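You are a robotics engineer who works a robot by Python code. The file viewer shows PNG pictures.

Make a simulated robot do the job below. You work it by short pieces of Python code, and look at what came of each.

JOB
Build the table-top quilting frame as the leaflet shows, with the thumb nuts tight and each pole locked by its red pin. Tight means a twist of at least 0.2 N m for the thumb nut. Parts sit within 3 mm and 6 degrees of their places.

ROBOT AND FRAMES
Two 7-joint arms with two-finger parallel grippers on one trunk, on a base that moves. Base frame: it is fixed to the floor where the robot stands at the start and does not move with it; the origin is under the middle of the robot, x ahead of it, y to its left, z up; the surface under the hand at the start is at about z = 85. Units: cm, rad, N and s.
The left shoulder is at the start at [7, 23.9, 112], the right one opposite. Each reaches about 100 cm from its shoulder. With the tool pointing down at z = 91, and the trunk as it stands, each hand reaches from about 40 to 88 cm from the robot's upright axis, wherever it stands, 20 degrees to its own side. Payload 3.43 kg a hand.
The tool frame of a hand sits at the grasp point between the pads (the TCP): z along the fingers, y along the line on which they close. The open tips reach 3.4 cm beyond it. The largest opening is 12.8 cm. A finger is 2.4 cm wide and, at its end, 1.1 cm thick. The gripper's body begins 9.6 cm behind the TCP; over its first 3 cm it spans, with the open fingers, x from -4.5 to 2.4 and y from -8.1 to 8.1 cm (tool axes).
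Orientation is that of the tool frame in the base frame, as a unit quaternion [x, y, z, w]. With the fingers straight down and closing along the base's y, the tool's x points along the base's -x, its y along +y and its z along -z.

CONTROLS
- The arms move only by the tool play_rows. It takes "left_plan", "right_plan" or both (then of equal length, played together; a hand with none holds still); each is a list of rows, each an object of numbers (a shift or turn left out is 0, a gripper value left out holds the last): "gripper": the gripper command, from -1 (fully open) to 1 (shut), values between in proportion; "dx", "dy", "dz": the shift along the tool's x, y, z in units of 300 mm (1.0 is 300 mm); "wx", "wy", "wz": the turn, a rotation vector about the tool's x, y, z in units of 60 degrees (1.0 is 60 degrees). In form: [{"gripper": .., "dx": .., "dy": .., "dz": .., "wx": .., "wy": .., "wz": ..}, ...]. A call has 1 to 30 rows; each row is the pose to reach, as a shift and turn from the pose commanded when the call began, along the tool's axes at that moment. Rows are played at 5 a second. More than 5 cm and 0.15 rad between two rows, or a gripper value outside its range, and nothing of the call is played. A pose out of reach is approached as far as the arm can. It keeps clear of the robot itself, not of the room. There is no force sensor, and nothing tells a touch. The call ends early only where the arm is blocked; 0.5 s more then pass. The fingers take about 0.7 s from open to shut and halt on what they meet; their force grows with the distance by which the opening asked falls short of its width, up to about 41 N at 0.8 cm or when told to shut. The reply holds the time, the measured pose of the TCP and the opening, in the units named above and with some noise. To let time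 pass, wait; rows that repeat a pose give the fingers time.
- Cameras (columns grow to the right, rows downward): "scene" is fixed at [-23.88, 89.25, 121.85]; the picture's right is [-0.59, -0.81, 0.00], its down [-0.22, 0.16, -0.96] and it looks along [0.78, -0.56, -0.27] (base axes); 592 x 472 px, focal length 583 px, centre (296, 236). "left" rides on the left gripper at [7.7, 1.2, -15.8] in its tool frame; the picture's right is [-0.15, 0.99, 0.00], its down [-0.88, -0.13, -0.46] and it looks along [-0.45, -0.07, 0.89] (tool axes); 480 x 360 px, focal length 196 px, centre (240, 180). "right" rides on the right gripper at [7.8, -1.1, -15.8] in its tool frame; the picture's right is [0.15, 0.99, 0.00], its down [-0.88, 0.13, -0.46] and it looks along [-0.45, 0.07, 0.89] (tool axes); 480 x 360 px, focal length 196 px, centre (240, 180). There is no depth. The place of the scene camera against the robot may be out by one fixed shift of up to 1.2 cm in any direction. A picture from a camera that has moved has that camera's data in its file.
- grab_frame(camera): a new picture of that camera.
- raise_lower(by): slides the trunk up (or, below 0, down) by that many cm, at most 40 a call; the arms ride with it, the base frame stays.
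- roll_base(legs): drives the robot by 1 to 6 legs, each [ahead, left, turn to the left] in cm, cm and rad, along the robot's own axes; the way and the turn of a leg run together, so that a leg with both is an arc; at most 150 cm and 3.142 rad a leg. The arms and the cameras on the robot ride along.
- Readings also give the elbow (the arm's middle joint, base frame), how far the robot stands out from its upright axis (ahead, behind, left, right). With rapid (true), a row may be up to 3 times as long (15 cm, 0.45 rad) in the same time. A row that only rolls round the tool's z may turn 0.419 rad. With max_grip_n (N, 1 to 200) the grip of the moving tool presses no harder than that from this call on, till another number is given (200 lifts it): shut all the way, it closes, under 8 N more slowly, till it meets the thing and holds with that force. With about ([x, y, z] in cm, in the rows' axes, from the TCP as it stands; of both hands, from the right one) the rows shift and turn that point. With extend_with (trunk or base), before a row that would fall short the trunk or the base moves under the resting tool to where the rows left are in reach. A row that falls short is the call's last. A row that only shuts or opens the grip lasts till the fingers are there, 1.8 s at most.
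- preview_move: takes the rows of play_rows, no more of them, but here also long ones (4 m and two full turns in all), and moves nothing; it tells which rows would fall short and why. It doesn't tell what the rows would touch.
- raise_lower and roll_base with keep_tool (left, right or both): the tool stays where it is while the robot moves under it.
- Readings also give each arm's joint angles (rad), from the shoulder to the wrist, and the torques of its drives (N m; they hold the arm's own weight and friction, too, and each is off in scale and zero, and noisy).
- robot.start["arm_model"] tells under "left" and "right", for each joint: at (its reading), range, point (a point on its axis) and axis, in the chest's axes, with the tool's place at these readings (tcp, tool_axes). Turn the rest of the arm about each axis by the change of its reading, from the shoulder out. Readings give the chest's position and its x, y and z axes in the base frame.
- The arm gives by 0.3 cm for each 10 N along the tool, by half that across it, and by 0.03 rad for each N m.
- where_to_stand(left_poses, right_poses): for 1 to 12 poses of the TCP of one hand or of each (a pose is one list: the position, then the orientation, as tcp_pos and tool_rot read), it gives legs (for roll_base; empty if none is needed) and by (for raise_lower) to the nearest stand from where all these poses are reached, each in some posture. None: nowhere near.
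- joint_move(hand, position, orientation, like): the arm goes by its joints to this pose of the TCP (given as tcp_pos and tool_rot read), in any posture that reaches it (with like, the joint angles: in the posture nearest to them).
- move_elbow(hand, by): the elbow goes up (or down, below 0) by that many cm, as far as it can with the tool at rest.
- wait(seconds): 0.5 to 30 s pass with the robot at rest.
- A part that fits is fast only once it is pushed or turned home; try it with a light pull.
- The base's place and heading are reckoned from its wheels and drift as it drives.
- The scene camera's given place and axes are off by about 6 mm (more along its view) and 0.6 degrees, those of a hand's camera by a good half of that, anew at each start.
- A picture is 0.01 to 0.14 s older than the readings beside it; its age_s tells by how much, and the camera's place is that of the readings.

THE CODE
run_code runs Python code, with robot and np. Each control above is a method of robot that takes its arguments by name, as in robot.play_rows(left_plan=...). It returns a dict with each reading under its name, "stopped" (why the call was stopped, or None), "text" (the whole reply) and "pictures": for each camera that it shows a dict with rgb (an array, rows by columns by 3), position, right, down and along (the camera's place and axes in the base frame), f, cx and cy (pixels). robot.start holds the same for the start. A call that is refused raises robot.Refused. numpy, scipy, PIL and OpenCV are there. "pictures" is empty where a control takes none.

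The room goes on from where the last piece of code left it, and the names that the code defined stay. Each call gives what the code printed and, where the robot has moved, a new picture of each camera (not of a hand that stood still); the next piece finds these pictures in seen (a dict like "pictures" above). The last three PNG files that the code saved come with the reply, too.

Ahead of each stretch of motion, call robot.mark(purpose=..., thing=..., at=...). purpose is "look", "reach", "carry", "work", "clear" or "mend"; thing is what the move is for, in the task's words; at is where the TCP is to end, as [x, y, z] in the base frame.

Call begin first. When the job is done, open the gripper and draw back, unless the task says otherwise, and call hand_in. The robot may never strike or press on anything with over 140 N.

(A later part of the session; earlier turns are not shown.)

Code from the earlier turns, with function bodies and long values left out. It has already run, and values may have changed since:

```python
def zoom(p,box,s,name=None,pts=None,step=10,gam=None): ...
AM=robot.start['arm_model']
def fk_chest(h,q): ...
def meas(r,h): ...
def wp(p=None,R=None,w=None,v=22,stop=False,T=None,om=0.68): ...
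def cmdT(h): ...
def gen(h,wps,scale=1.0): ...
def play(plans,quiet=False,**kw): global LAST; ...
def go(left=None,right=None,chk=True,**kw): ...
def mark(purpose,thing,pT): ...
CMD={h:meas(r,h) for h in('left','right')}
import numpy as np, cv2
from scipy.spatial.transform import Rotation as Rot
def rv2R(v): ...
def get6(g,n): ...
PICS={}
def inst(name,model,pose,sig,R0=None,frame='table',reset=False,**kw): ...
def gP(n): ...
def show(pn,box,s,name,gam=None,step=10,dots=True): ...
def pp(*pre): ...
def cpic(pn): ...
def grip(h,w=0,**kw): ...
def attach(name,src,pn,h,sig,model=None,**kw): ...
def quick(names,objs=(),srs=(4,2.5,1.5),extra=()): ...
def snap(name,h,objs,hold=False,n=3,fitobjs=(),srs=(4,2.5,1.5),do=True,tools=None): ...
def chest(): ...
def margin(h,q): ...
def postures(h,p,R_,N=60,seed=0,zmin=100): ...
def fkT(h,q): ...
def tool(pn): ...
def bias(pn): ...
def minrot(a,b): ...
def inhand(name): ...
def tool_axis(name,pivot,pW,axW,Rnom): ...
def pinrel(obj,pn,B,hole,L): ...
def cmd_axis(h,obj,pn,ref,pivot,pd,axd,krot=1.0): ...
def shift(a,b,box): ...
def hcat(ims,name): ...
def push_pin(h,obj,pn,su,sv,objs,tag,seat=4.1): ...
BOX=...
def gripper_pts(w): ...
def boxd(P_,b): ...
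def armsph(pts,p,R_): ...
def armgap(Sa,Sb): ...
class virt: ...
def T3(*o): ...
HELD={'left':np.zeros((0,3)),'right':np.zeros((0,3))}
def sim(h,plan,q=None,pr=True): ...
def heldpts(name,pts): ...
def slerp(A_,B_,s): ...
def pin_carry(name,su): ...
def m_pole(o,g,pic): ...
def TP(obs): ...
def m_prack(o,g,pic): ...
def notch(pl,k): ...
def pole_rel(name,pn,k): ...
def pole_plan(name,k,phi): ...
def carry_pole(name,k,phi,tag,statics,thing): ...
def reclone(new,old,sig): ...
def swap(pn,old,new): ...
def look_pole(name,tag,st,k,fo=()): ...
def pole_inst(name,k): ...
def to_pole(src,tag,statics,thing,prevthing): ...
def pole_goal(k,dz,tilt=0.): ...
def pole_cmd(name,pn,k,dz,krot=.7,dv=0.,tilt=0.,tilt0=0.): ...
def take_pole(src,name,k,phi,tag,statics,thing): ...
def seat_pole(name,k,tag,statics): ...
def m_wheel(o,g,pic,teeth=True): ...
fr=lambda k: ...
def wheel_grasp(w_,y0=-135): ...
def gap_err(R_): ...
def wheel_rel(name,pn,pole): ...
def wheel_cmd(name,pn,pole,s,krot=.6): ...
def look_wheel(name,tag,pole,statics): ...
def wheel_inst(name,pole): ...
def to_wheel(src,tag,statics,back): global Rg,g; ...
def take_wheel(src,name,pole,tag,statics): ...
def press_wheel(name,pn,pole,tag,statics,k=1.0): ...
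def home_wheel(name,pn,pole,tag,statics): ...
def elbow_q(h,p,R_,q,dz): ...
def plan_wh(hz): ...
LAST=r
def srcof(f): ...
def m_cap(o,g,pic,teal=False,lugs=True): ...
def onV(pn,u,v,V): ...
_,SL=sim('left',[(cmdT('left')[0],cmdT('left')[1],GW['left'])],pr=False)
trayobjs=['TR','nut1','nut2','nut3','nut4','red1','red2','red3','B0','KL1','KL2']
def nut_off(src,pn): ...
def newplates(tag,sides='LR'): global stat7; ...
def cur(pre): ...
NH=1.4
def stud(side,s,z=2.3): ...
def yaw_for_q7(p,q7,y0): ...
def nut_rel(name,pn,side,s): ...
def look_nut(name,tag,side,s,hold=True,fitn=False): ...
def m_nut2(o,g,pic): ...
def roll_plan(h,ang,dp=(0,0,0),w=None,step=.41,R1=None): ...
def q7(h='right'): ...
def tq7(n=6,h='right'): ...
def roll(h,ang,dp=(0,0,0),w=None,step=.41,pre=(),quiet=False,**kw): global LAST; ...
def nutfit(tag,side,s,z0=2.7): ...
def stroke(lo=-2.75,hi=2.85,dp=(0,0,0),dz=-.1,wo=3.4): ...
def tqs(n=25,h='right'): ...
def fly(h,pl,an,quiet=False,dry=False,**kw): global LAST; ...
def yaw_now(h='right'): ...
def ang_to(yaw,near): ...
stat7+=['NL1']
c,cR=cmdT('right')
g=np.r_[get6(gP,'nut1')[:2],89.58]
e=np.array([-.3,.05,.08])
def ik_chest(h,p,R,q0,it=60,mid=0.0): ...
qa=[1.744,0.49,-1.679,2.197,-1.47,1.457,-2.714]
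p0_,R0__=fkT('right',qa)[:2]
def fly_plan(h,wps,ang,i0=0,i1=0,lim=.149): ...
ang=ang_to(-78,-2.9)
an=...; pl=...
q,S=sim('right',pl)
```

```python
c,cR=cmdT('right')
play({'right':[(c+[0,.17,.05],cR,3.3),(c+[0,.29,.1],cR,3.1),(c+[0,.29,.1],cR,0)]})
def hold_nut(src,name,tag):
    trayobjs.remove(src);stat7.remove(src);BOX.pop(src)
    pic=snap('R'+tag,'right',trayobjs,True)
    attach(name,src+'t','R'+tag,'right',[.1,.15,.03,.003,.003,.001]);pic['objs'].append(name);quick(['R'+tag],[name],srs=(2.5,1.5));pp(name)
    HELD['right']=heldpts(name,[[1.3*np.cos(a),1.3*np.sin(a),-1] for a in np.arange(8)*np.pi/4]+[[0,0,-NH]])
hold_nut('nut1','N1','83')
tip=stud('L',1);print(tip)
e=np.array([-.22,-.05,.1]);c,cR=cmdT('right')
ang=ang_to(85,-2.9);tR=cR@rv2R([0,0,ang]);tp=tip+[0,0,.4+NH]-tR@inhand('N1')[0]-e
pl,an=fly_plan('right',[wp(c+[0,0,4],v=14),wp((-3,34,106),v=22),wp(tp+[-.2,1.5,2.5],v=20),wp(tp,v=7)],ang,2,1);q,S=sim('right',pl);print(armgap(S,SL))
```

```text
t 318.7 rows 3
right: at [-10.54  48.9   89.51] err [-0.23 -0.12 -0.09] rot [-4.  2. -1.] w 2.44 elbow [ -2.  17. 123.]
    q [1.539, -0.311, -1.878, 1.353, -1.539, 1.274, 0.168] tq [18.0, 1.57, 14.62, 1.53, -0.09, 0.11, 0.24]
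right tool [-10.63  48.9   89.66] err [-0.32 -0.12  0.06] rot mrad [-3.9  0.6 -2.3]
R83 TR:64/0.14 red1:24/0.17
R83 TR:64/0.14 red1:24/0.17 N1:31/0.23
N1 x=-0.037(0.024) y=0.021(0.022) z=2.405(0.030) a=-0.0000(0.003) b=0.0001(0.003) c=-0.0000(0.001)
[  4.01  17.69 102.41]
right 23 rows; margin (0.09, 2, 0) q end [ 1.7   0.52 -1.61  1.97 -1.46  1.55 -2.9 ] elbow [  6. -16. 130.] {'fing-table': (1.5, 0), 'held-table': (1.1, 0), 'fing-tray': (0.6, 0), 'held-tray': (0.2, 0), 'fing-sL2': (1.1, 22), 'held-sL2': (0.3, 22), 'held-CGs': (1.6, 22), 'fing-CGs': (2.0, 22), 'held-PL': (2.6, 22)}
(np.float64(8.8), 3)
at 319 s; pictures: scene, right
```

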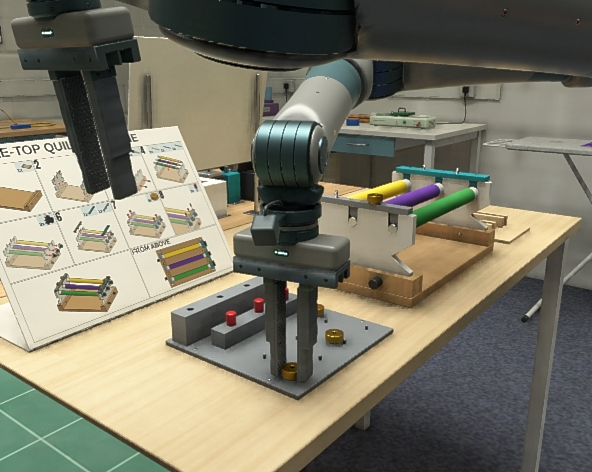

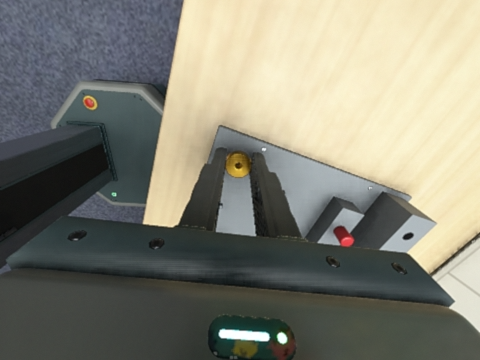

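```python
ang=ang_to(79,-2.9);tR=cR@rv2R([0,0,ang]);tp=tip+[0,0,.4+NH]-tR@inhand('N1')[0]-e
pl,an=fly_plan('right',[wp(c+[0,0,4],v=14),wp((-3,34,106),v=22),wp(tp+[-.2,1.5,2.5],v=20),wp(tp,v=7)],ang,2,1);q,S=sim('right',pl)
mark('carry','thumb nut',tp-[0,0,1.2]);fly('right',pl,an)
d=look_nut('N1','84','L',1,fitn=True);pp('N1')
show('R84',(140,110,340,210),5,'a.png');show('S84',(315,170,385,210),16,'b.png',dots=False)
```

```text
right 23 rows; margin (0.09, 2, 0) q end [ 1.7   0.52 -1.62  1.97 -1.46  1.55 -2.79] elbow [  6. -16. 131.] {'fing-table': (1.5, 0), 'held-table': (1.1, 0), 'fing-tray': (0.6, 0), 'held-tray': (0.2, 0), 'fing-sL2': (1.1, 22), 'held-sL2': (0.3, 22), 'held-CGs': (1.6, 22), 'fing-CGs': (2.0, 22), 'held-PL': (2.6, 22)}
t 323.7 rows 23
right: at [  4.14  17.52 106.61] err [-0.11 -0.18  0.1 ] rot [3. 2. 0.] w 2.44 elbow [  6. -17. 131.]
    q [1.702, 0.529, -1.606, 1.991, -1.456, 1.552, -2.779] tq [18.74, 1.67, 14.0, 0.69, -0.21, 0.07, 0.18]
right tool [  4.13  17.61 106.69] err [-0.12 -0.09  0.18] rot mrad [1.9 1.4 0.4]
R84 B0:38/0.45 PL84:27/0.26 TR:56/0.22 nut3:16/0.27 red2:18/0.27 red3:19/0.29 PK:77/0.33 QG:28/0.22 QP:24/0.19 QY:24/0.19 CGs84:57/0.19 NL1_84:33/0.35 N1:31/0.36
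S84 B0:118/0.16 PL84:60/0.22 PR8:40/0.25 TR:157/0.09 nut3:35/0.38 nut4:32/0.16 red1:25/0.24 red2:25/0.21 red3:23/0.26 KL1:24/0.17 KL2:25/0.10 PK:47/0.11 QG:64/0.10 QP:41/0.29 QY:35/0.23 CTs8:66/0.25 CGs84:68/0.18 NL1_84:17/0.15 N1:12/0.42
plate y 17.18 bias [-0.17 -0.14  0.12]
nut bottom - stud tip [ 0.02 -0.02  0.43] axis [   6.    6. 1000.] top over plate 4.132
N1 x=-0.066(0.023) y=-0.004(0.020) z=2.402(0.027) a=-0.0000(0.003) b=0.0001(0.003) c=-0.0000(0.001)
at 324 s; pictures: scene, right, a.png, b.png
```

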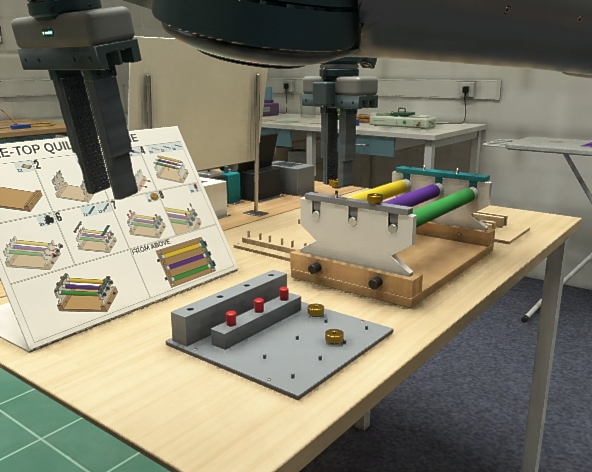

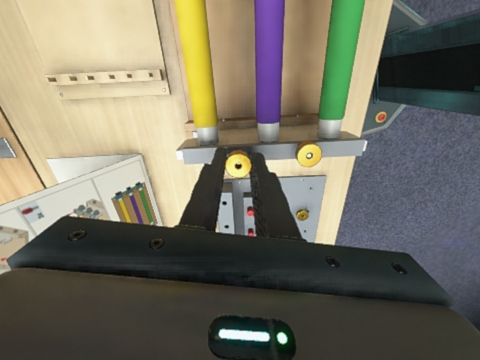

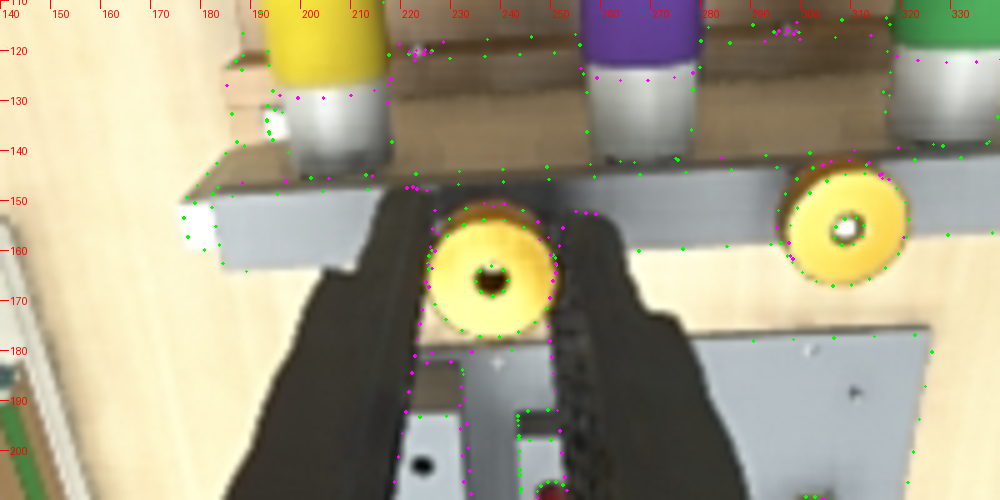

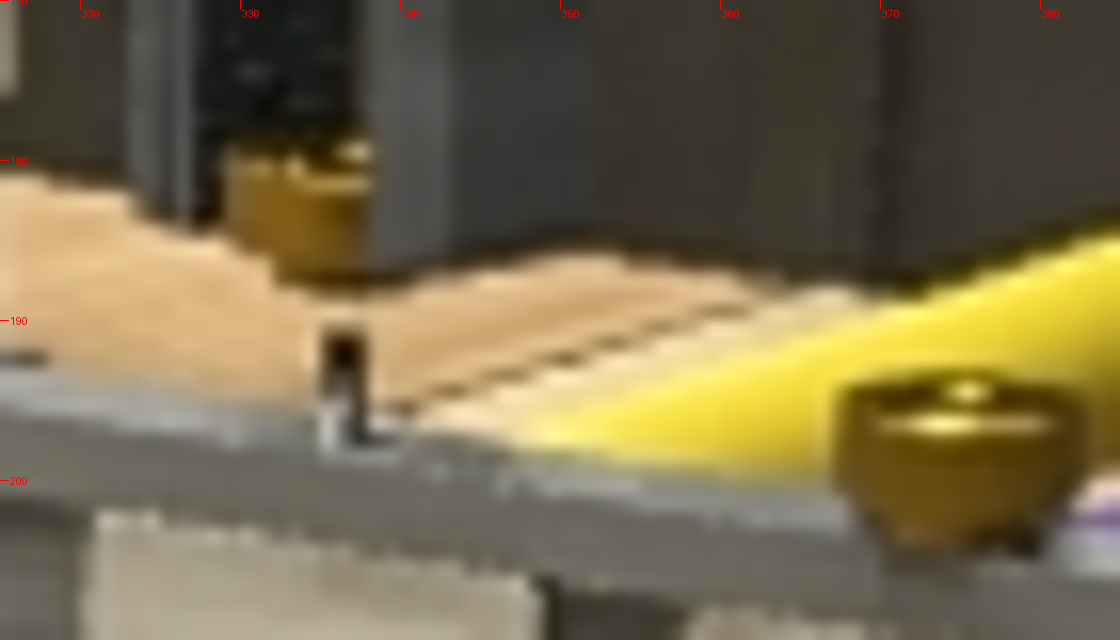

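```python
c,cR=cmdT('right')
go(right=[wp(c+[-.03,0,-1.47],v=2.5)],chk=False)
d=look_nut('N1','85','L',1)
hcat([zoom(cpic(n),(215,140,262,190),10) for n in('R75','R85')],'a.png')
```

```text
t 324.9 rows 5
right: at [  4.13  17.59 105.26] err [-0.08 -0.12  0.22] rot [2. 1. 0.] w 2.43 elbow [  6. -16. 129.]
    q [1.682, 0.527, -1.616, 1.995, -1.482, 1.539, -2.773] tq [16.66, 2.76, 12.5, 2.62, -0.06, -0.16, 0.13]
right tool [  4.07  17.78 105.3 ] err [-0.14  0.08  0.26] rot mrad [2.7 0.7 0.1]
R85 B0:37/0.41 PL85:28/0.21 TR:52/0.31 nut3:20/0.32 red2:9/0.22 red3:18/0.36 PK:78/0.38 QG:26/0.11 QP:28/0.23 QY:29/0.31 CGs85:56/0.21 NL1_85:37/0.37 N1:33/0.31
S85 B0:120/0.18 PL85:59/0.20 PR8:40/0.27 TR:158/0.09 nut3:35/0.38 nut4:32/0.16 red1:25/0.24 red2:25/0.24 red3:23/0.25 KL1:24/0.18 KL2:25/0.12 PK:47/0.11 QG:64/0.12 QP:41/0.35 QY:34/0.20 CTs8:64/0.24 CGs85:68/0.19 NL1_85:17/0.40 N1:13/0.54
plate y 17.27 bias [-0.11 -0.05  0.27]
nut bottom - stud tip [ 0.06 -0.04 -0.88] axis [   4.    0. 1000.] top over plate 2.819
at 325 s; pictures: scene, right, a.png
```

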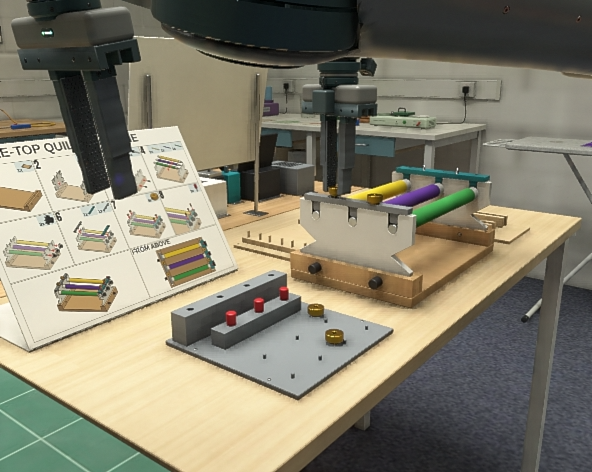

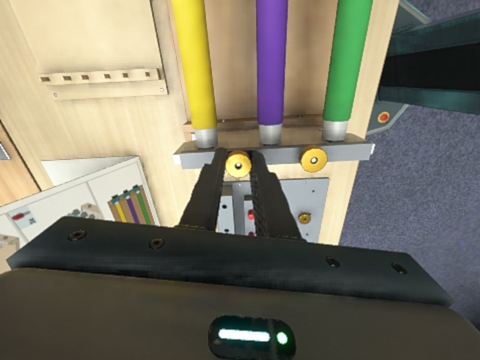

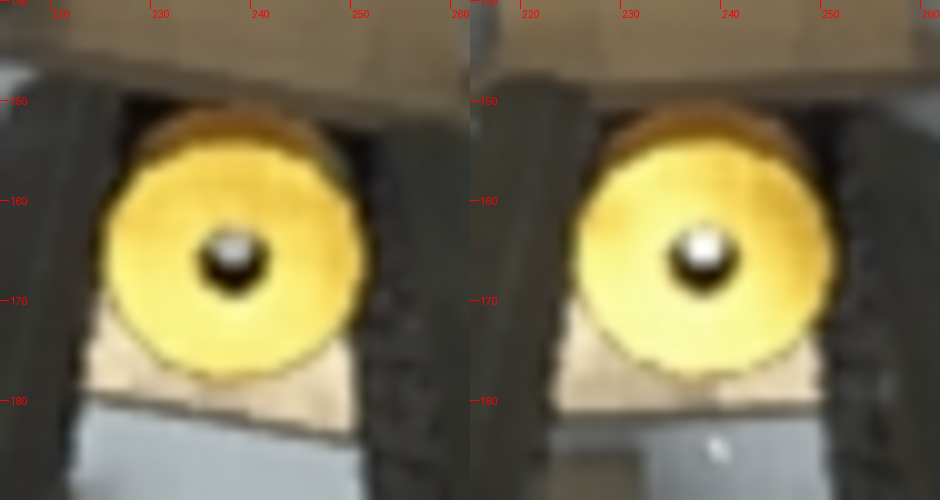

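```python
c,cR=cmdT('right');mark('work','thumb nut',c-[0,0,.3])
TOT=2.9-q7();roll('right',TOT,(-.04,.05,-.03))
def stroke(dp=(0,0,0),dz=-.09,ang=5.66,back=5.66,wo=3.4):
    global TOT
    roll('right',-back,dp,w=wo,pre=[wo],quiet=True);t0=LAST['right_joint torques'][6]
    roll('right',ang,(0,0,dz),w=0,pre=[0]);TOT+=ang;print('free tq',t0,'total turn',round(TOT,2))
stroke()
d=look_nut('N1','86','L',1);nutfit('86','L',1,2.6)
hcat([zoom(cpic(n),(215,140,262,190),10) for n in('R77','R85','R86')],'a.png')
```

```text
t 328.4
right: at [  4.14  17.61 105.  ] err [-0.03 -0.14 -0.01] rot [-1.  1.  4.] w 2.31 elbow [  6. -15. 137.]
    q [1.883, 0.492, -1.881, 1.991, -1.382, 1.318, 2.866] tq [16.14, 0.74, 11.25, 1.26, 0.11, -0.19, 0.25]
t 336.9
right: at [  4.33  17.55 104.89] err [ 0.16 -0.21 -0.03] rot [-5. -3. -1.] w 2.34 elbow [  5. -16. 136.]
    q [1.883, 0.494, -1.881, 1.995, -1.384, 1.321, 2.873] tq [17.98, 0.46, 12.95, 0.89, 0.48, 0.01, 0.24]
free tq 0.15 total turn 11.33
right tool [  4.14  17.69 104.95] err [-0.04 -0.06  0.02] rot mrad [-3.5 -0.3 -2.4]
R86 B0:59/0.21 PL86:24/0.17 TR:28/0.53 nut3:12/0.24 nut4:29/0.23 PK:23/0.68 QG:46/0.17 QP:33/0.28 QY:26/0.31 CGs86:34/0.21 NL1_86:24/0.26 N1:30/0.39
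S86 B0:119/0.18 PL86:59/0.22 PR8:40/0.25 TR:158/0.09 nut3:35/0.37 nut4:33/0.16 red1:25/0.24 red2:25/0.23 red3:23/0.26 KL1:25/0.20 KL2:25/0.13 PK:47/0.12 QG:63/0.10 QP:41/0.29 QY:33/0.22 CTs8:64/0.26 CGs86:63/0.14 NL1_86:18/0.21 N1:14/0.38
plate y 17.25 bias [-0.02 -0.06  0.03]
nut bottom - stud tip [ 0.09  0.   -1.24] axis [   2.   12. 1000.] top over plate 2.457
Nq86 x=3.789(0.020) y=0.030(0.024) z=2.607(0.069) a=0.0001(0.002) b=-0.0000(0.002) c=-0.0000(0.001)
at 337 s; pictures: scene, right, a.png
```

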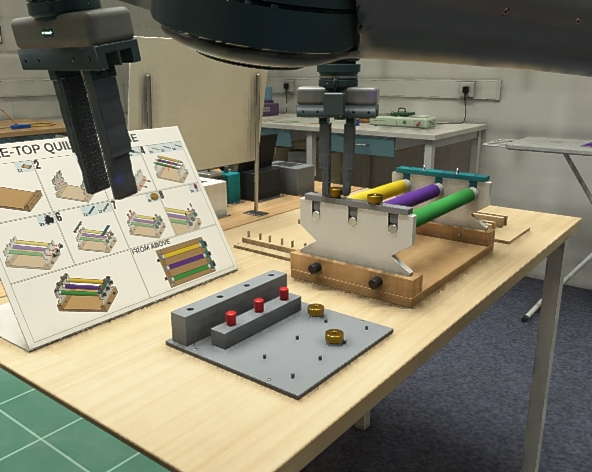

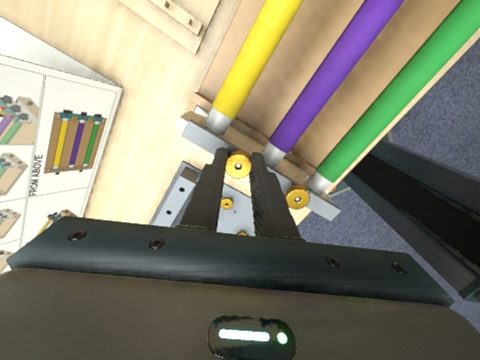

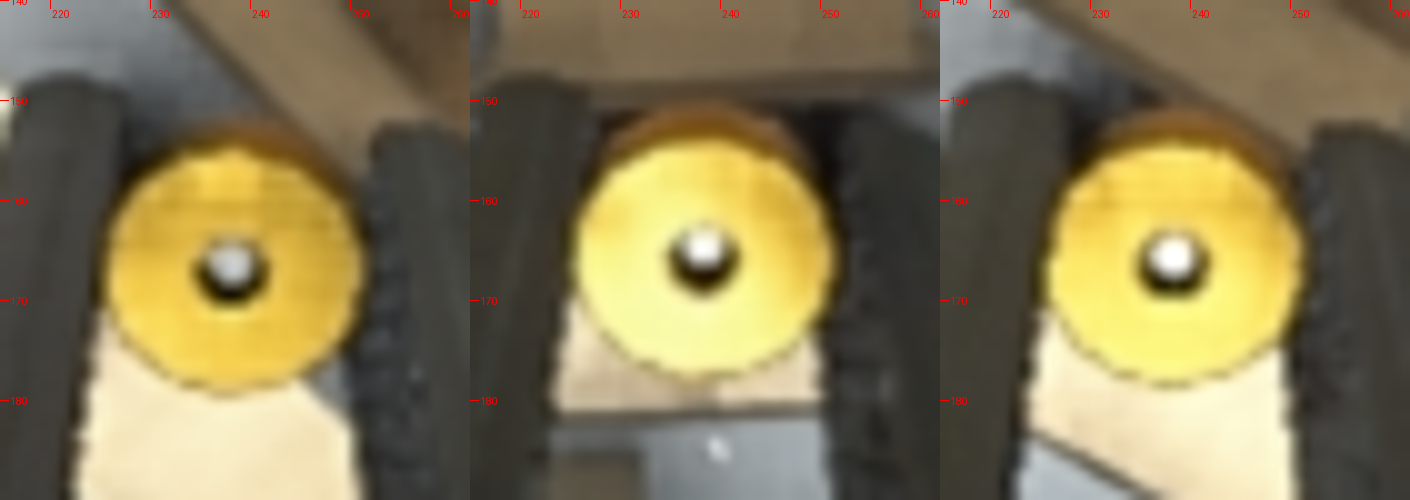

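```python
stroke(dp=(-.06,.02,.05),dz=-.08)
stroke(dp=(0,0,.03),dz=-.08)
d=look_nut('N1','87','L',1);nutfit('87','L',1,2.45)
hcat([zoom(cpic(n),(215,140,262,190),10) for n in('R79','R86','R87')],'a.png')
```

```text
t 345.6
right: at [  4.16  17.69 104.9 ] err [ 0.04 -0.08  0.01] rot [-1. -7. -8.] w 2.33 elbow [  5. -15. 137.]
    q [1.88, 0.492, -1.876, 1.998, -1.391, 1.323, 2.885] tq [18.21, -0.16, 13.1, 3.12, 0.65, -0.13, 0.19]
free tq 0.25 total turn 16.99
t 353.6
right: at [  4.11  17.66 104.83] err [-0.   -0.12 -0.01] rot [ 3. -3. -1.] w 2.3 elbow [  5. -15. 137.]
    q [1.878, 0.492, -1.878, 2.0, -1.393, 1.316, 2.878] tq [17.93, -0.09, 15.31, 1.67, 0.52, -0.34, 0.21]
free tq 0.18 total turn 22.65
right tool [  3.96  17.9  104.93] err [-0.15  0.12  0.09] rot mrad [ 2.8 -4.   0.1]
R87 B0:52/0.23 PL87:24/0.30 TR:24/0.53 nut3:13/0.35 nut4:29/0.28 PK:20/0.66 QG:41/0.16 QP:32/0.31 QY:31/0.41 CGs87:37/0.13 NL1_87:26/0.32 N1:23/0.28
S87 B0:119/0.20 PL87:59/0.22 PR8:40/0.25 TR:156/0.09 nut3:35/0.38 nut4:33/0.16 red1:25/0.24 red2:25/0.22 red3:23/0.27 KL1:25/0.17 KL2:25/0.14 PK:47/0.12 QG:65/0.14 QP:41/0.28 QY:32/0.20 CTs8:63/0.24 CGs87:63/0.19 NL1_87:17/0.18 N1:8/0.40
plate y 17.29 bias [-0.08  0.08  0.03]
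nut bottom - stud tip [ 0.01  0.15 -1.34] axis [  -2.    5. 1000.] top over plate 2.365
Nq87 x=3.781(0.021) y=0.021(0.024) z=2.567(0.068) a=0.0001(0.002) b=0.0000(0.002) c=-0.0000(0.001)
at 354 s; pictures: scene, a.png
```

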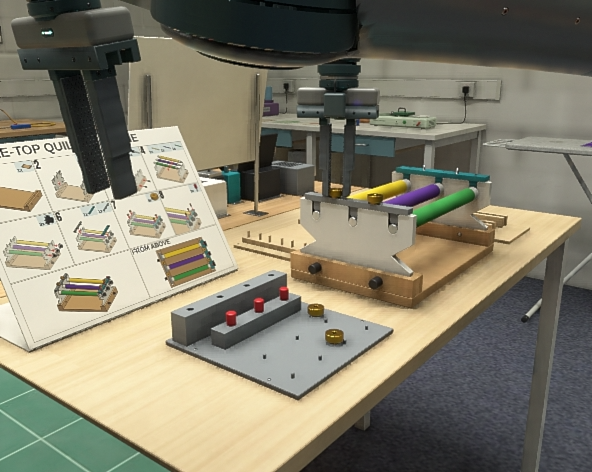

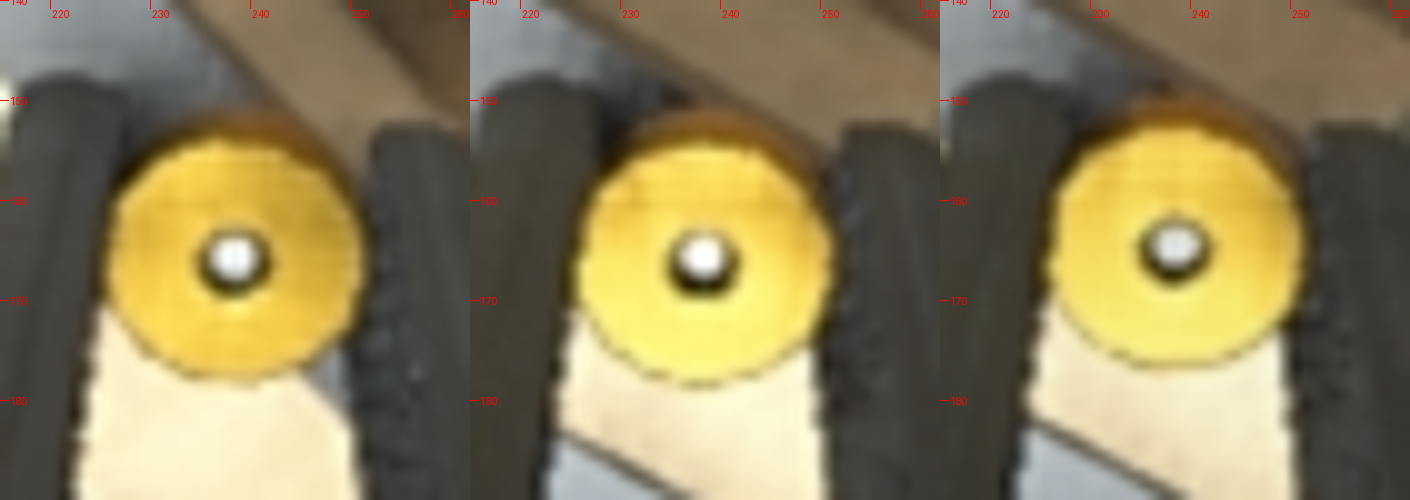

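```python
def load(h='right'):
    p,R_=meas(LAST,h);lag=-Rot.from_matrix(CMD[h][1].T@R_).as_rotvec()[2]
    return LAST[h+'_joint torques'][6]-.19,lag/.03
stroke(dp=(0,-.04,.03),dz=-.04,ang=2.6);print('load',np.round(load(),2))
while q7()<2.2 and np.mean(load())<.25:
    a=min(1.0,2.95-q7());roll('right',a,(0,0,-.01),quiet=True);TOT+=a;print(round(TOT,2),'q7',q7(),'load',np.round(load(),2),LAST['right_width'])
d=look_nut('N1','88','L',1);nutfit('88','L',1,2.45)
hcat([zoom(cpic(n),(215,140,262,190),10) for n in('R81','R87','R88')],'a.png')
```

```text
t 360.3
right: at [  4.21  17.58 104.99] err [ 0.09 -0.15  0.16] rot [ 7. -1.  0.] w 2.35 elbow [  6. -16. 131.]
    q [1.726, 0.524, -1.688, 2.0, -1.47, 1.475, -0.161] tq [16.57, 1.46, 12.37, 3.65, 0.7, 0.49, 0.37]
free tq 0.28 total turn 25.25
load [0.18 0.01]
26.25 q7 0.834 load [0.24 0.1 ] 2.35
27.25 q7 1.827 load [0.3  0.38] 2.36
right tool [  3.93  17.8  104.96] err [-0.18  0.06  0.15] rot mrad [ 0.1 -7.6 11. ]
R88 B0:107/0.29 PL88:15/0.15 PR8:18/0.18 TR:141/0.24 nut3:35/0.21 nut4:29/0.45 red1:22/0.23 red2:23/0.21 red3:22/0.16 KL1:1/0.01 KL2:16/0.23 PK:49/0.26 QG:61/0.24 QP:43/0.37 QY:49/0.37 CTs8:8/0.69 CGs88:26/0.22 NL1_88:42/0.29 N1:30/0.57
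S88 B0:115/0.21 PL88:59/0.25 PR8:40/0.28 TR:158/0.09 nut3:35/0.37 nut4:33/0.16 red1:25/0.25 red2:25/0.23 red3:23/0.25 KL1:25/0.23 KL2:25/0.15 PK:47/0.12 QG:64/0.12 QP:37/0.28 QY:35/0.29 CTs8:63/0.25 CGs88:67/0.17 NL1_88:16/0.14 N1:7/0.30
plate y 17.26 bias [-0.14 -0.    0.15]
nut bottom - stud tip [-0.08 -0.   -1.24] axis [ -11.   -1. 1000.] top over plate 2.457
Nq88 x=3.751(0.021) y=0.011(0.019) z=2.416(0.054) a=0.0000(0.002) b=-0.0000(0.002) c=0.0000(0.001)
at 363 s; pictures: scene, right, a.png
```

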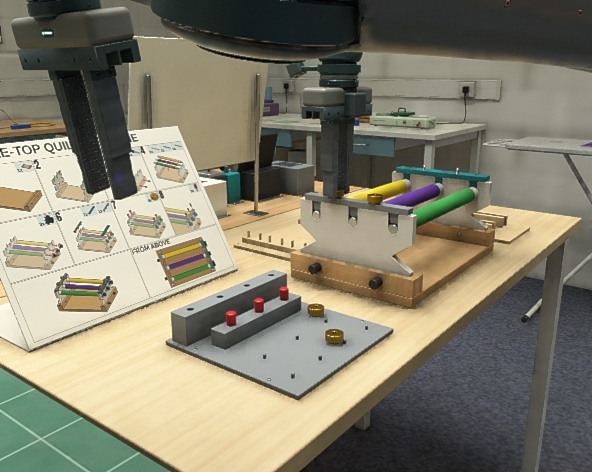

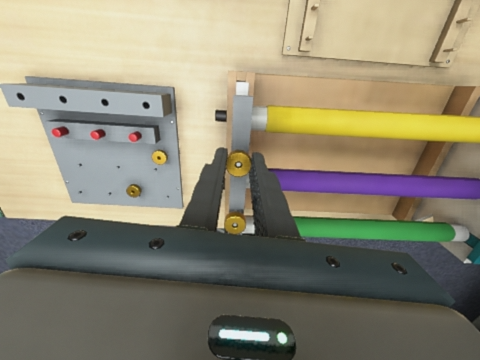

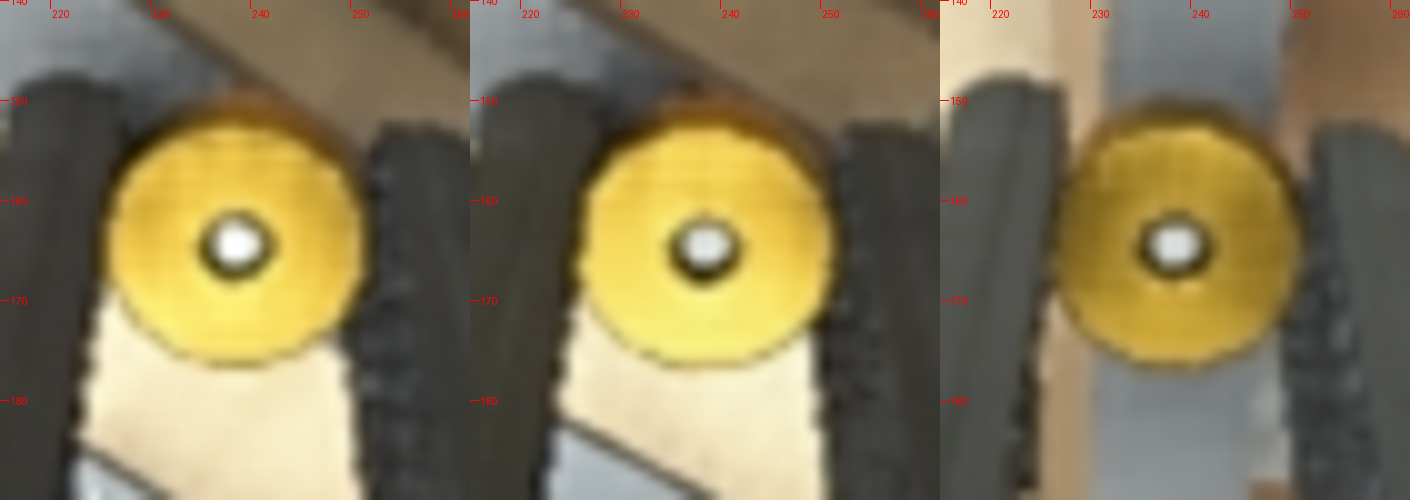

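```python
roll('right',1.0,(0,0,-.01));TOT+=1;print(round(TOT,2),'q7',q7(),'load',np.round(load(),2),LAST['right_width'])
for i in range(2):
    LAST=robot.wait(seconds=.5);print('load',np.round(load(),2),LAST['right_width'])
```

```text
t 364.4
right: at [  4.01  17.57 104.94] err [-0.1  -0.16  0.14] rot [ 2. -7. 13.] w 2.32 elbow [  6. -16. 135.]
    q [1.808, 0.51, -1.806, 2.004, -1.442, 1.377, 2.822] tq [17.12, 1.47, 11.74, 3.01, 0.73, 0.06, 0.74]
28.25 q7 2.822 load [0.55 0.45] 2.32
load [0.26 0.09] 2.32
load [0.14 0.  ] 2.32
at 365 s; pictures: scene, right
```

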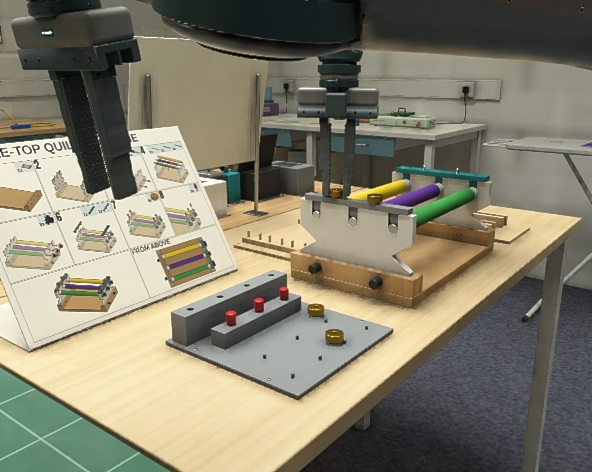

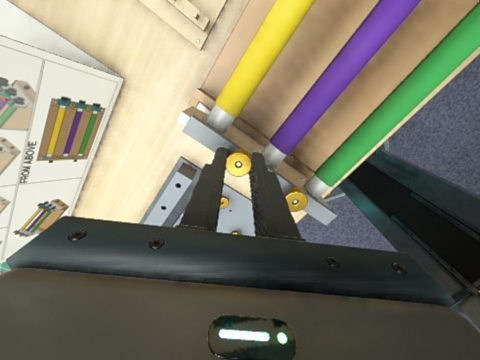

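```python
HELD['right']=np.zeros((0,3))
inst('NL2','nut',[3.75,0,2.41,0,0,0],[.03,.03,.04,.002,.002,.001],frame=cur('PL'),reset=True);stat7+=['NL2']
p=stud('L',1,2.41);BOX['sL2']=([p[0]-1.15,p[1]-1.15,101],[p[0]+1.15,p[1]+1.15,102.55])
new=newplates('88b','R')
for n in('R88','S88'): PICS[n]['objs']=[o for o in PICS[n]['objs'] if not o.startswith(('PR','CT'))]+new
for q_ in('QG','QP','QY'):
    reclone(q_+'88',q_,[.02,.3,.02,.001,0,.001]);stat7[stat7.index(q_)]=q_+'88'
    for n in('R88','S88'): PICS[n]['objs'][PICS[n]['objs'].index(q_)]=q_+'88'
quick(['R88','S88'],new+['QG88','QP88','QY88']);pp(*new,'QG88','QP88','QY88')
c,cR=cmdT('right');print(yaw_now())
g=np.r_[get6(gP,'nut4')[:2],89.58];e=np.array([-.28,-.1,.05]);ang=ang_to(-138,-1.9);print(ang)
pl,an=fly_plan('right',[wp(w=3.5,T=.1,stop=True),wp(c+[0,0,3.5],v=18),wp((0,28,105),v=22),wp(g-e+[0,0,6],v=20),wp(g-e,v=9)],ang,2,3)
q,S=sim('right',pl);print(armgap(S,SL),len(pl));fly('right',pl,an,dry=True)
```

```text
R88 B0:109/0.32 PL88:15/0.04 TR:141/0.22 nut3:35/0.16 nut4:29/0.39 red1:22/0.24 red2:23/0.21 red3:22/0.15 KL1:1/0.05 KL2:17/0.23 PK:49/0.29 QG88:58/0.18 QP88:44/0.18 QY88:50/0.26 CGs88:26/0.23 NL1_88:42/0.33 N1:30/0.57 PR88b:19/0.19 CTs88b:8/0.30
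S88 B0:115/0.21 PL88:59/0.25 TR:158/0.09 nut3:35/0.37 nut4:33/0.16 red1:25/0.25 red2:25/0.23 red3:23/0.25 KL1:25/0.23 KL2:25/0.15 PK:47/0.12 QG88:64/0.10 QP88:41/0.25 QY88:37/0.20 CGs88:66/0.16 NL1_88:18/0.14 N1:8/0.36 PR88b:35/0.20 CTs88b:63/0.19
PR88b x=0.002(0.021) y=-17.350(0.041) z=14.902(0.011) a=-0.0111(0.007) b=-0.0004(0.001) c=0.0001(0.001)
CTs88b x=0.003(0.025) y=-0.004(0.028) z=1.018(0.012) a=-0.0004(0.003) b=-0.0002(0.002) c=0.0003(0.002)
QG88 x=-7.554(0.012) y=-0.124(0.041) z=12.343(0.012) a=0.0000(0.001) b=0.0000(0.000) c=0.0007(0.001)
QP88 x=-0.058(0.012) y=-0.181(0.105) z=12.345(0.014) a=0.0006(0.001) b=0.0000(0.000) c=0.0007(0.001)
QY88 x=7.499(0.012) y=-0.067(0.043) z=12.351(0.016) a=-0.0001(0.001) b=0.0000(0.000) c=0.0003(0.001)
117.39878959306891
-1.8256355231723056
right 19 rows; margin (0.18, 7, 0) q end [ 1.53  0.13 -1.88  1.73 -1.67  1.27  1.18] elbow [  6.   0. 123.] {'fing-PL': (1.3, 0), 'fing-QP': (2.4, 0), 'fing-QY': (2.4, 0), 'fing-sL2': (0.5, 0), 'fing-CGs': (0.3, 0), 'fing-sL1': (2.8, 5), 'fing-redh': (0.4, 15), 'fing-red3': (2.5, 15), 'fing-nut4': (0.7, 16), 'fing-tray': (0.2, 18), 'fing-pg3': (2.0, 17), 'fing-table': (1.1, 18)}
(np.float64(21.5), 15) 19
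at 365 s; pictures: scene
```

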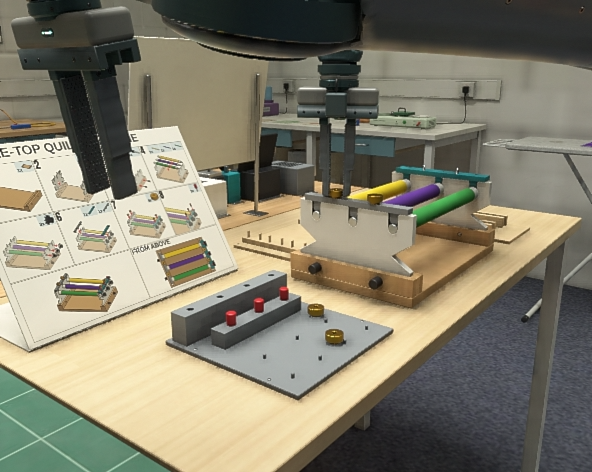

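```python
ang=ang_to(-148,-1.9)
pl,an=fly_plan('right',[wp(w=3.5,T=.1,stop=True),wp(c+[0,0,3.5],v=18),wp((-1,29,105),v=22),wp(g-e+[0,0,7],v=20),wp(g-e,v=9)],ang,2,4)
q,S=sim('right',pl)
mark('reach','thumb nut',g);fly('right',pl,an)
trayobjs+=[cur('PL'),cur('CG')]
snap('R89','right',trayobjs,do=False);d=nut_off('nut4','R89');print(bias('R89'))
```

```text
right 18 rows; margin (0.18, 7, 0) q end [ 1.53  0.13 -1.88  1.73 -1.67  1.27  1.35] elbow [  6.   0. 123.] {'fing-PL': (1.3, 0), 'fing-QP': (2.4, 0), 'fing-QY': (2.4, 0), 'fing-sL2': (0.6, 0), 'fing-CGs': (0.3, 0), 'fing-sL1': (2.8, 4), 'fing-redh': (0.7, 15), 'fing-red3': (2.9, 17), 'fing-nut4': (0.6, 15), 'fing-tray': (0.2, 17), 'fing-table': (1.1, 17), 'fing-pg3': (2.3, 16)}
t 369.7 rows 18
right: at [-1.68 31.73 89.53] err [-0.11 -0.04  0.  ] rot [-4. -1. -2.] w 3.53 elbow [  6.   0. 124.]
    q [1.518, 0.133, -1.878, 1.749, -1.686, 1.274, 1.368] tq [18.91, 2.46, 13.2, 2.65, -0.14, 0.07, 0.22]
right tool [-1.91 31.78 89.5 ] err [-0.35  0.01 -0.03] rot mrad [-4.7 -0.2 -3.3]
R89 TR:101/0.18 nut3:42/0.30 nut4t:31/0.23 red1:4/0.41 red2:19/0.32 red3:20/0.19 B0:30/0.11 KL2:22/0.23 PL88:11/0.34 Fright:39/0.21
nut-tool [ 0.08 -0.06 -2.3 ] in tool [0.04 0.08 2.3 ]
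(array([-0.31, -0.02,  0.05]), array([-0.01, -0.  , -0.  ]))
at 370 s; pictures: scene, right
```

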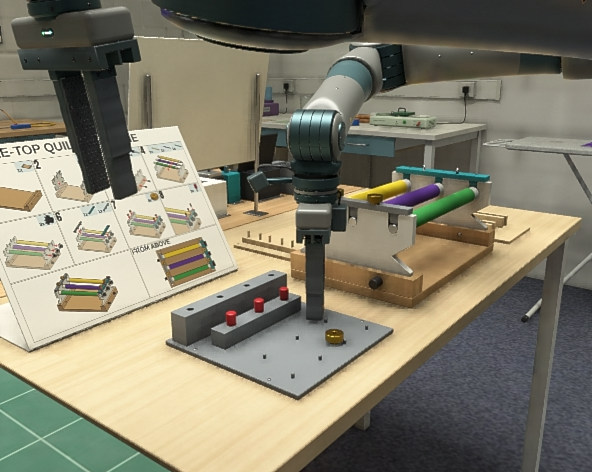

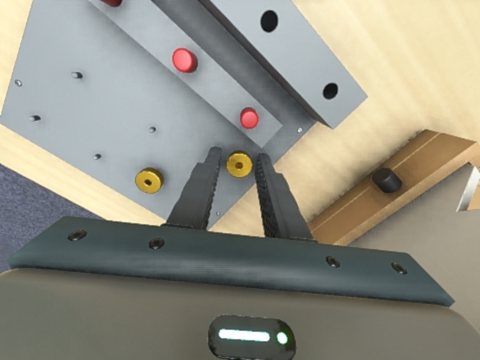

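```python
grip('right',0)
hold_nut('nut4','N4','90')
def carry_nut(name,side,s,via,e,near=-3.2):
    global pl,an,tp
    tip=stud(side,s);c,cR=cmdT('right');ang=near
    for it in range(3):
        tR=cR@rv2R([0,0,ang]);tp=tip+[0,0,.42+NH]-tR@inhand(name)[0]-e
        pl,an=fly_plan('right',[wp(c+[0,0,4],v=14)]+[wp(v_,v=24) for v_ in via]+[wp(tp+[0,2,2.5],v=22),wp(tp,v=7)],ang,2,1)
        q,S=sim('right',pl,pr=it==2)
        if it<2: ang+=-2.8-q[6]
    fly('right',pl,an,dry=True)
carry_nut('N4','R',1,[(-1,29,107.5),(2,15,110)],np.array([-.15,.05,.08]))
```

```text
t 370.2 rows 1
right: at [-1.68 31.79 89.51] err [-0.11  0.01 -0.02] rot [-6. -1. -2.] w 2.42 elbow [  6.   0. 124.]
    q [1.517, 0.131, -1.878, 1.747, -1.684, 1.276, 1.368] tq [19.7, 0.96, 14.35, 2.52, -0.15, 0.05, 0.17]
right tool [-1.87 31.9  89.53] err [-0.3   0.13 -0.  ] rot mrad [-5.2  1.8 -2.9]
R90 TR:98/0.13 nut3:42/0.32 red1:4/0.40 red2:19/0.34 red3:22/0.23 B0:30/0.11 KL2:22/0.19 PL88:10/0.39
R90 TR:98/0.13 nut3:42/0.32 red1:4/0.40 red2:19/0.34 red3:22/0.23 B0:30/0.11 KL2:22/0.19 PL88:10/0.39 N4:30/0.21
N4 x=0.018(0.022) y=0.013(0.025) z=2.288(0.030) a=-0.0000(0.003) b=0.0000(0.003) c=0.0000(0.001)
right 27 rows; margin (0.2, 7, 25) q end [ 1.7   1.38 -1.62  2.21 -1.5   1.62 -2.8 ] elbow [-13. -46. 128.] {'fing-table': (1.5, 0), 'held-table': (1.2, 0), 'fing-redh': (0.8, 0), 'held-redh': (1.1, 0), 'fing-red3': (2.4, 0), 'held-red3': (2.4, 1), 'fing-tray': (0.6, 0), 'held-tray': (0.3, 0), 'fing-sR2': (1.0, 26), 'held-sR2': (0.3, 26), 'fing-CTs': (1.9, 26), 'held-CTs': (1.6, 26), 'held-PR': (2.6, 26), 'fing-PR': (2.9, 26)}
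at 370 s; pictures: scene, right
```

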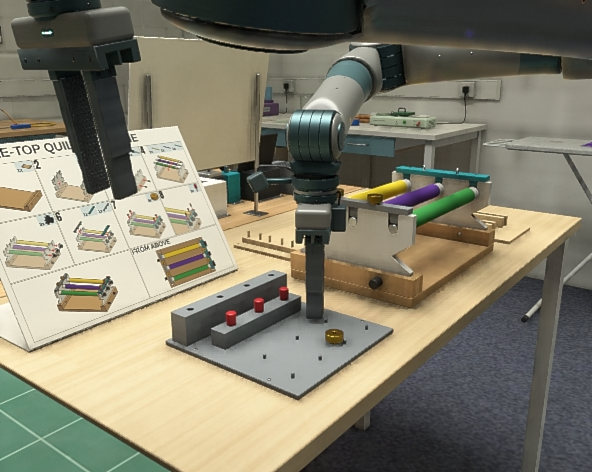

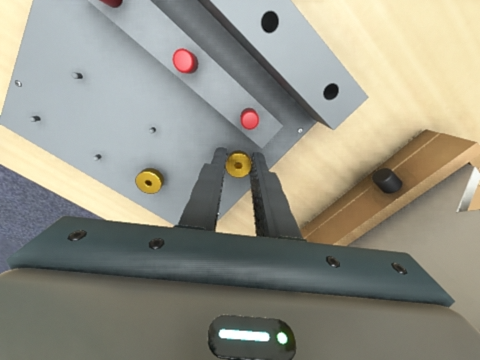

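```python
mark('carry','thumb nut',tp-[0,0,1.2]);fly('right',pl,an)
d=look_nut('N4','91','R',1,fitn=True);pp('N4')
show('R91',(140,80,340,220),5,'a.png');show('S91',(405,145,470,185),16,'b.png',dots=False)
```

```text
t 376.2 rows 27
right: at [  4.58 -16.97 106.51] err [ 0.02 -0.06  0.11] rot [ 0. -2. -6.] w 2.42 elbow [-14. -46. 128.]
    q [1.644, 1.386, -1.548, 2.218, -1.508, 1.635, -2.791] tq [10.13, 1.9, 13.0, 3.58, -0.21, 0.11, 0.29]
right tool [  4.45 -16.86 106.42] err [-0.11  0.05  0.02] rot mrad [ 1.2 -3.4 -3.8]
R91 B0:44/0.32 PL88:9/0.29 PR91:5/0.06 TR:2/0.69 KR1:13/0.55 KR2:10/0.43 PK:19/0.09 QG88:67/0.16 QP88:45/0.26 QY88:11/0.15 XG:13/0.59 XP:14/0.78 XY:13/0.22 CTs91:51/0.11 N4:29/0.16
S91 B0:118/0.20 PL88:59/0.22 PR91:44/0.16 TR:159/0.09 nut3:35/0.39 red1:25/0.24 red2:25/0.24 red3:23/0.26 KL1:25/0.18 KL2:25/0.16 PK:47/0.11 QG88:62/0.10 QP88:37/0.26 QY88:34/0.18 CTs91:67/0.22 CGs88:68/0.20 NL1_88:16/0.13 NL2:23/0.32 N4:10/0.27
plate y -17.26 bias [-0.09 -0.    0.03]
nut bottom - stud tip [ 0.08 -0.19  0.37] axis [  -1.   -8. 1000.] top over plate 4.069
N4 x=0.007(0.022) y=0.002(0.020) z=2.285(0.028) a=-0.0001(0.003) b=0.0001(0.003) c=0.0000(0.001)
at 376 s; pictures: scene, right, a.png, b.png
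```

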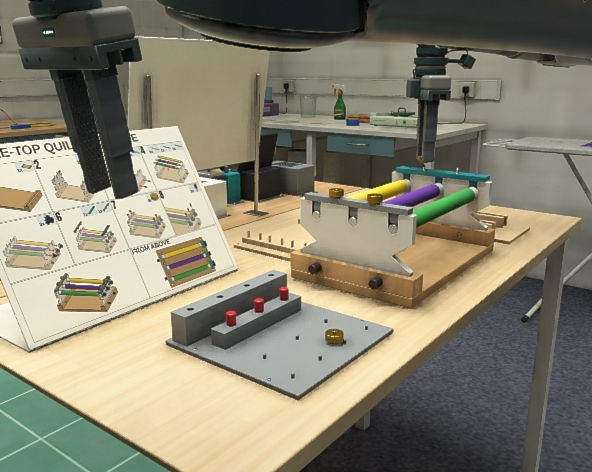

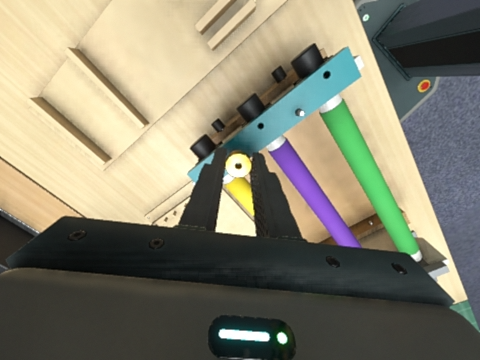

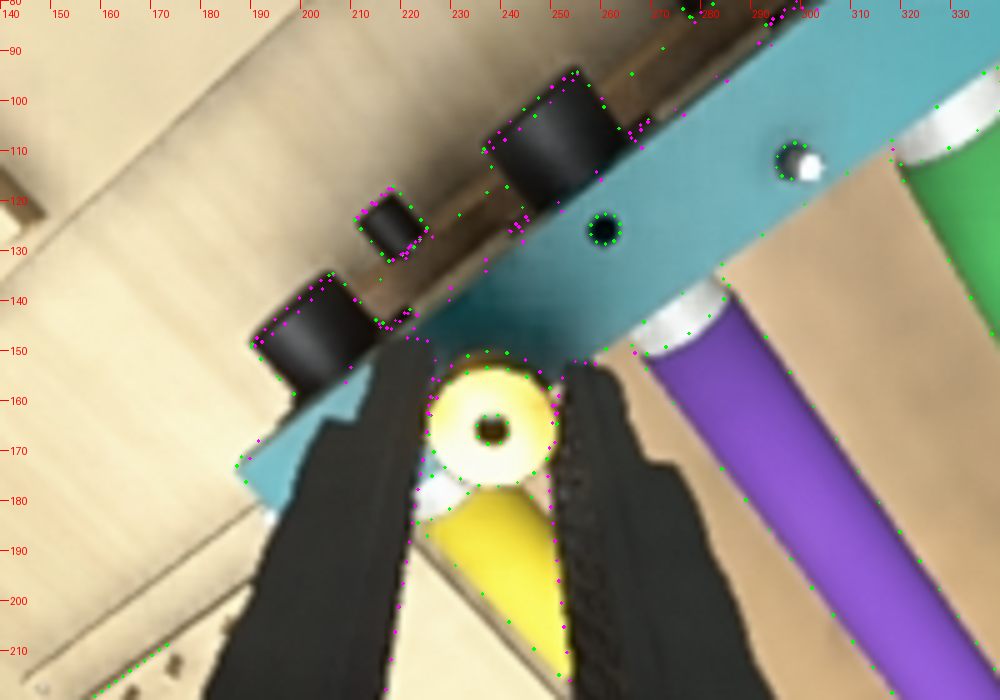

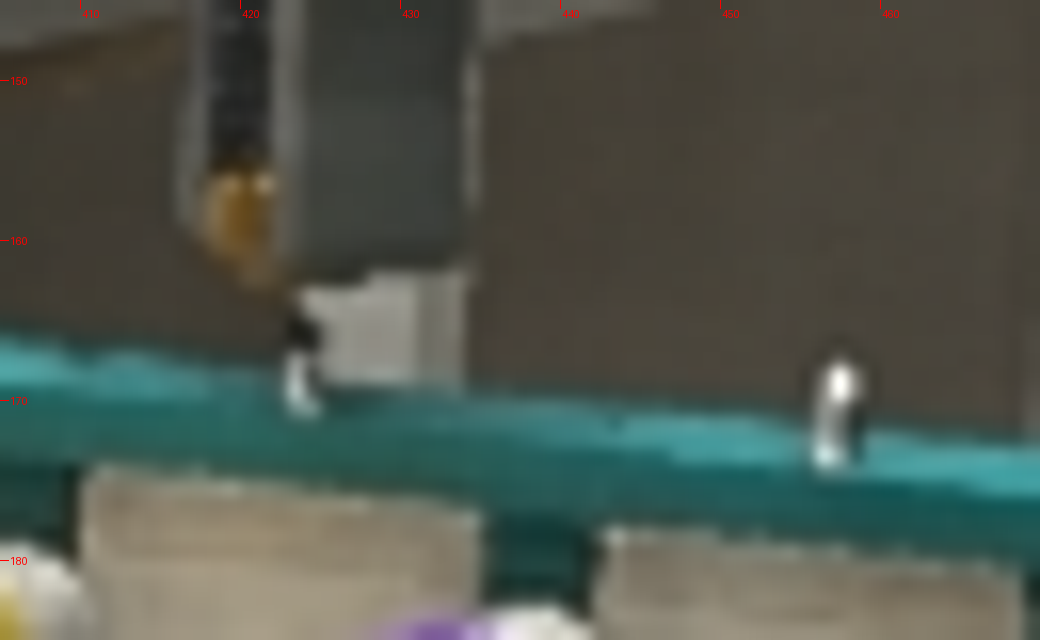

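```python
def set_nut(name,d,tag,side,s):
    c,cR=cmdT('right');sh=-d*[1,1,0]
    go(right=[wp(c+sh+[0,0,-.15],T=.2),wp(c+sh+[0,0,-d[2]-.4],v=2)],chk=False)
    d2=look_nut(name,tag+'a',side,s)
    if d2[2]>-.27: print('NOT ON');return False
    c,cR=cmdT('right')
    go(right=[wp(c+[-d2[0]*.5,-d2[1]*.5,-.88-d2[2]-.22],v=2.5)],chk=False)
    look_nut(name,tag+'b',side,s);hcat([zoom(cpic(n),(215,140,262,190),10) for n in('R85','R'+tag+'a','R'+tag+'b')],'a.png');return True
set_nut('N4',d,'92','R',1)
```

```text
t 377.3 rows 4
right: at [  4.34 -17.04 105.74] err [-0.13 -0.32  0.11] rot [ 0.  0. -6.] w 2.42 elbow [-14. -46. 127.]
    q [1.628, 1.384, -1.553, 2.224, -1.52, 1.621, -2.786] tq [9.64, 0.76, 13.7, 1.6, -0.12, -0.16, 0.12]
right tool [  4.3  -16.85 105.75] err [-0.17 -0.13  0.11] rot mrad [ 0.1 -0.9 -4.9]
R92a B0:43/0.32 PL88:6/0.25 PR92a:5/0.06 TR:2/0.84 KR1:13/0.39 KR2:10/0.36 PK:16/0.02 QG88:61/0.13 QP88:43/0.29 QY88:13/0.26 XG:16/0.58 XP:14/0.93 XY:12/0.53 CTs92a:53/0.17 N4:28/0.09
S92a B0:117/0.19 PL88:59/0.24 PR92a:44/0.16 TR:159/0.09 nut3:35/0.39 red1:25/0.24 red2:25/0.24 red3:23/0.26 KL1:25/0.20 KL2:25/0.16 PK:47/0.11 QG88:64/0.08 QP88:38/0.26 QY88:35/0.18 CTs92a:70/0.22 CGs88:68/0.20 NL1_88:17/0.18 NL2:23/0.33 N4:9/0.52
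plate y -17.28 bias [-0.13 -0.09  0.08]
nut bottom - stud tip [-0.04 -0.07 -0.35] axis [   1.  -13. 1000.] top over plate 3.347
t 378.1 rows 3
right: at [  4.19 -16.88 105.24] err [-0.3  -0.19  0.35] rot [-1. -2. -4.] w 2.42 elbow [-14. -46. 127.]
    q [1.616, 1.384, -1.559, 2.224, -1.532, 1.609, -2.786] tq [8.38, 0.72, 10.44, 1.61, -0.19, -0.15, 0.16]
right tool [  4.3  -16.82 105.36] err [-0.19 -0.14  0.47] rot mrad [-0.5 -2.4 -4.8]
R92b B0:37/0.23 PL88:5/0.28 PR92b:5/0.02 TR:1/0.42 KR1:13/0.56 KR2:11/0.56 PK:14/0.03 QG88:60/0.09 QP88:41/0.23 QY88:13/0.27 XG:17/0.57 XP:15/0.78 XY:12/0.30 CTs92b:55/0.15 N4:25/0.08
S92b B0:118/0.21 PL88:59/0.21 PR92b:41/0.20 TR:159/0.09 nut3:35/0.37 red1:25/0.24 red2:25/0.23 red3:23/0.27 KL1:25/0.20 KL2:25/0.16 PK:46/0.11 QG88:65/0.10 QP88:37/0.29 QY88:35/0.19 CTs92b:71/0.19 CGs88:69/0.17 NL1_88:21/0.16 NL2:21/0.23 N4:7/0.58
plate y -17.25 bias [-0.13 -0.08  0.35]
nut bottom - stud tip [-0.   -0.05 -0.84] axis [  -1.  -16. 1000.] top over plate 2.861
at 378 s; pictures: scene, right, a.png
```

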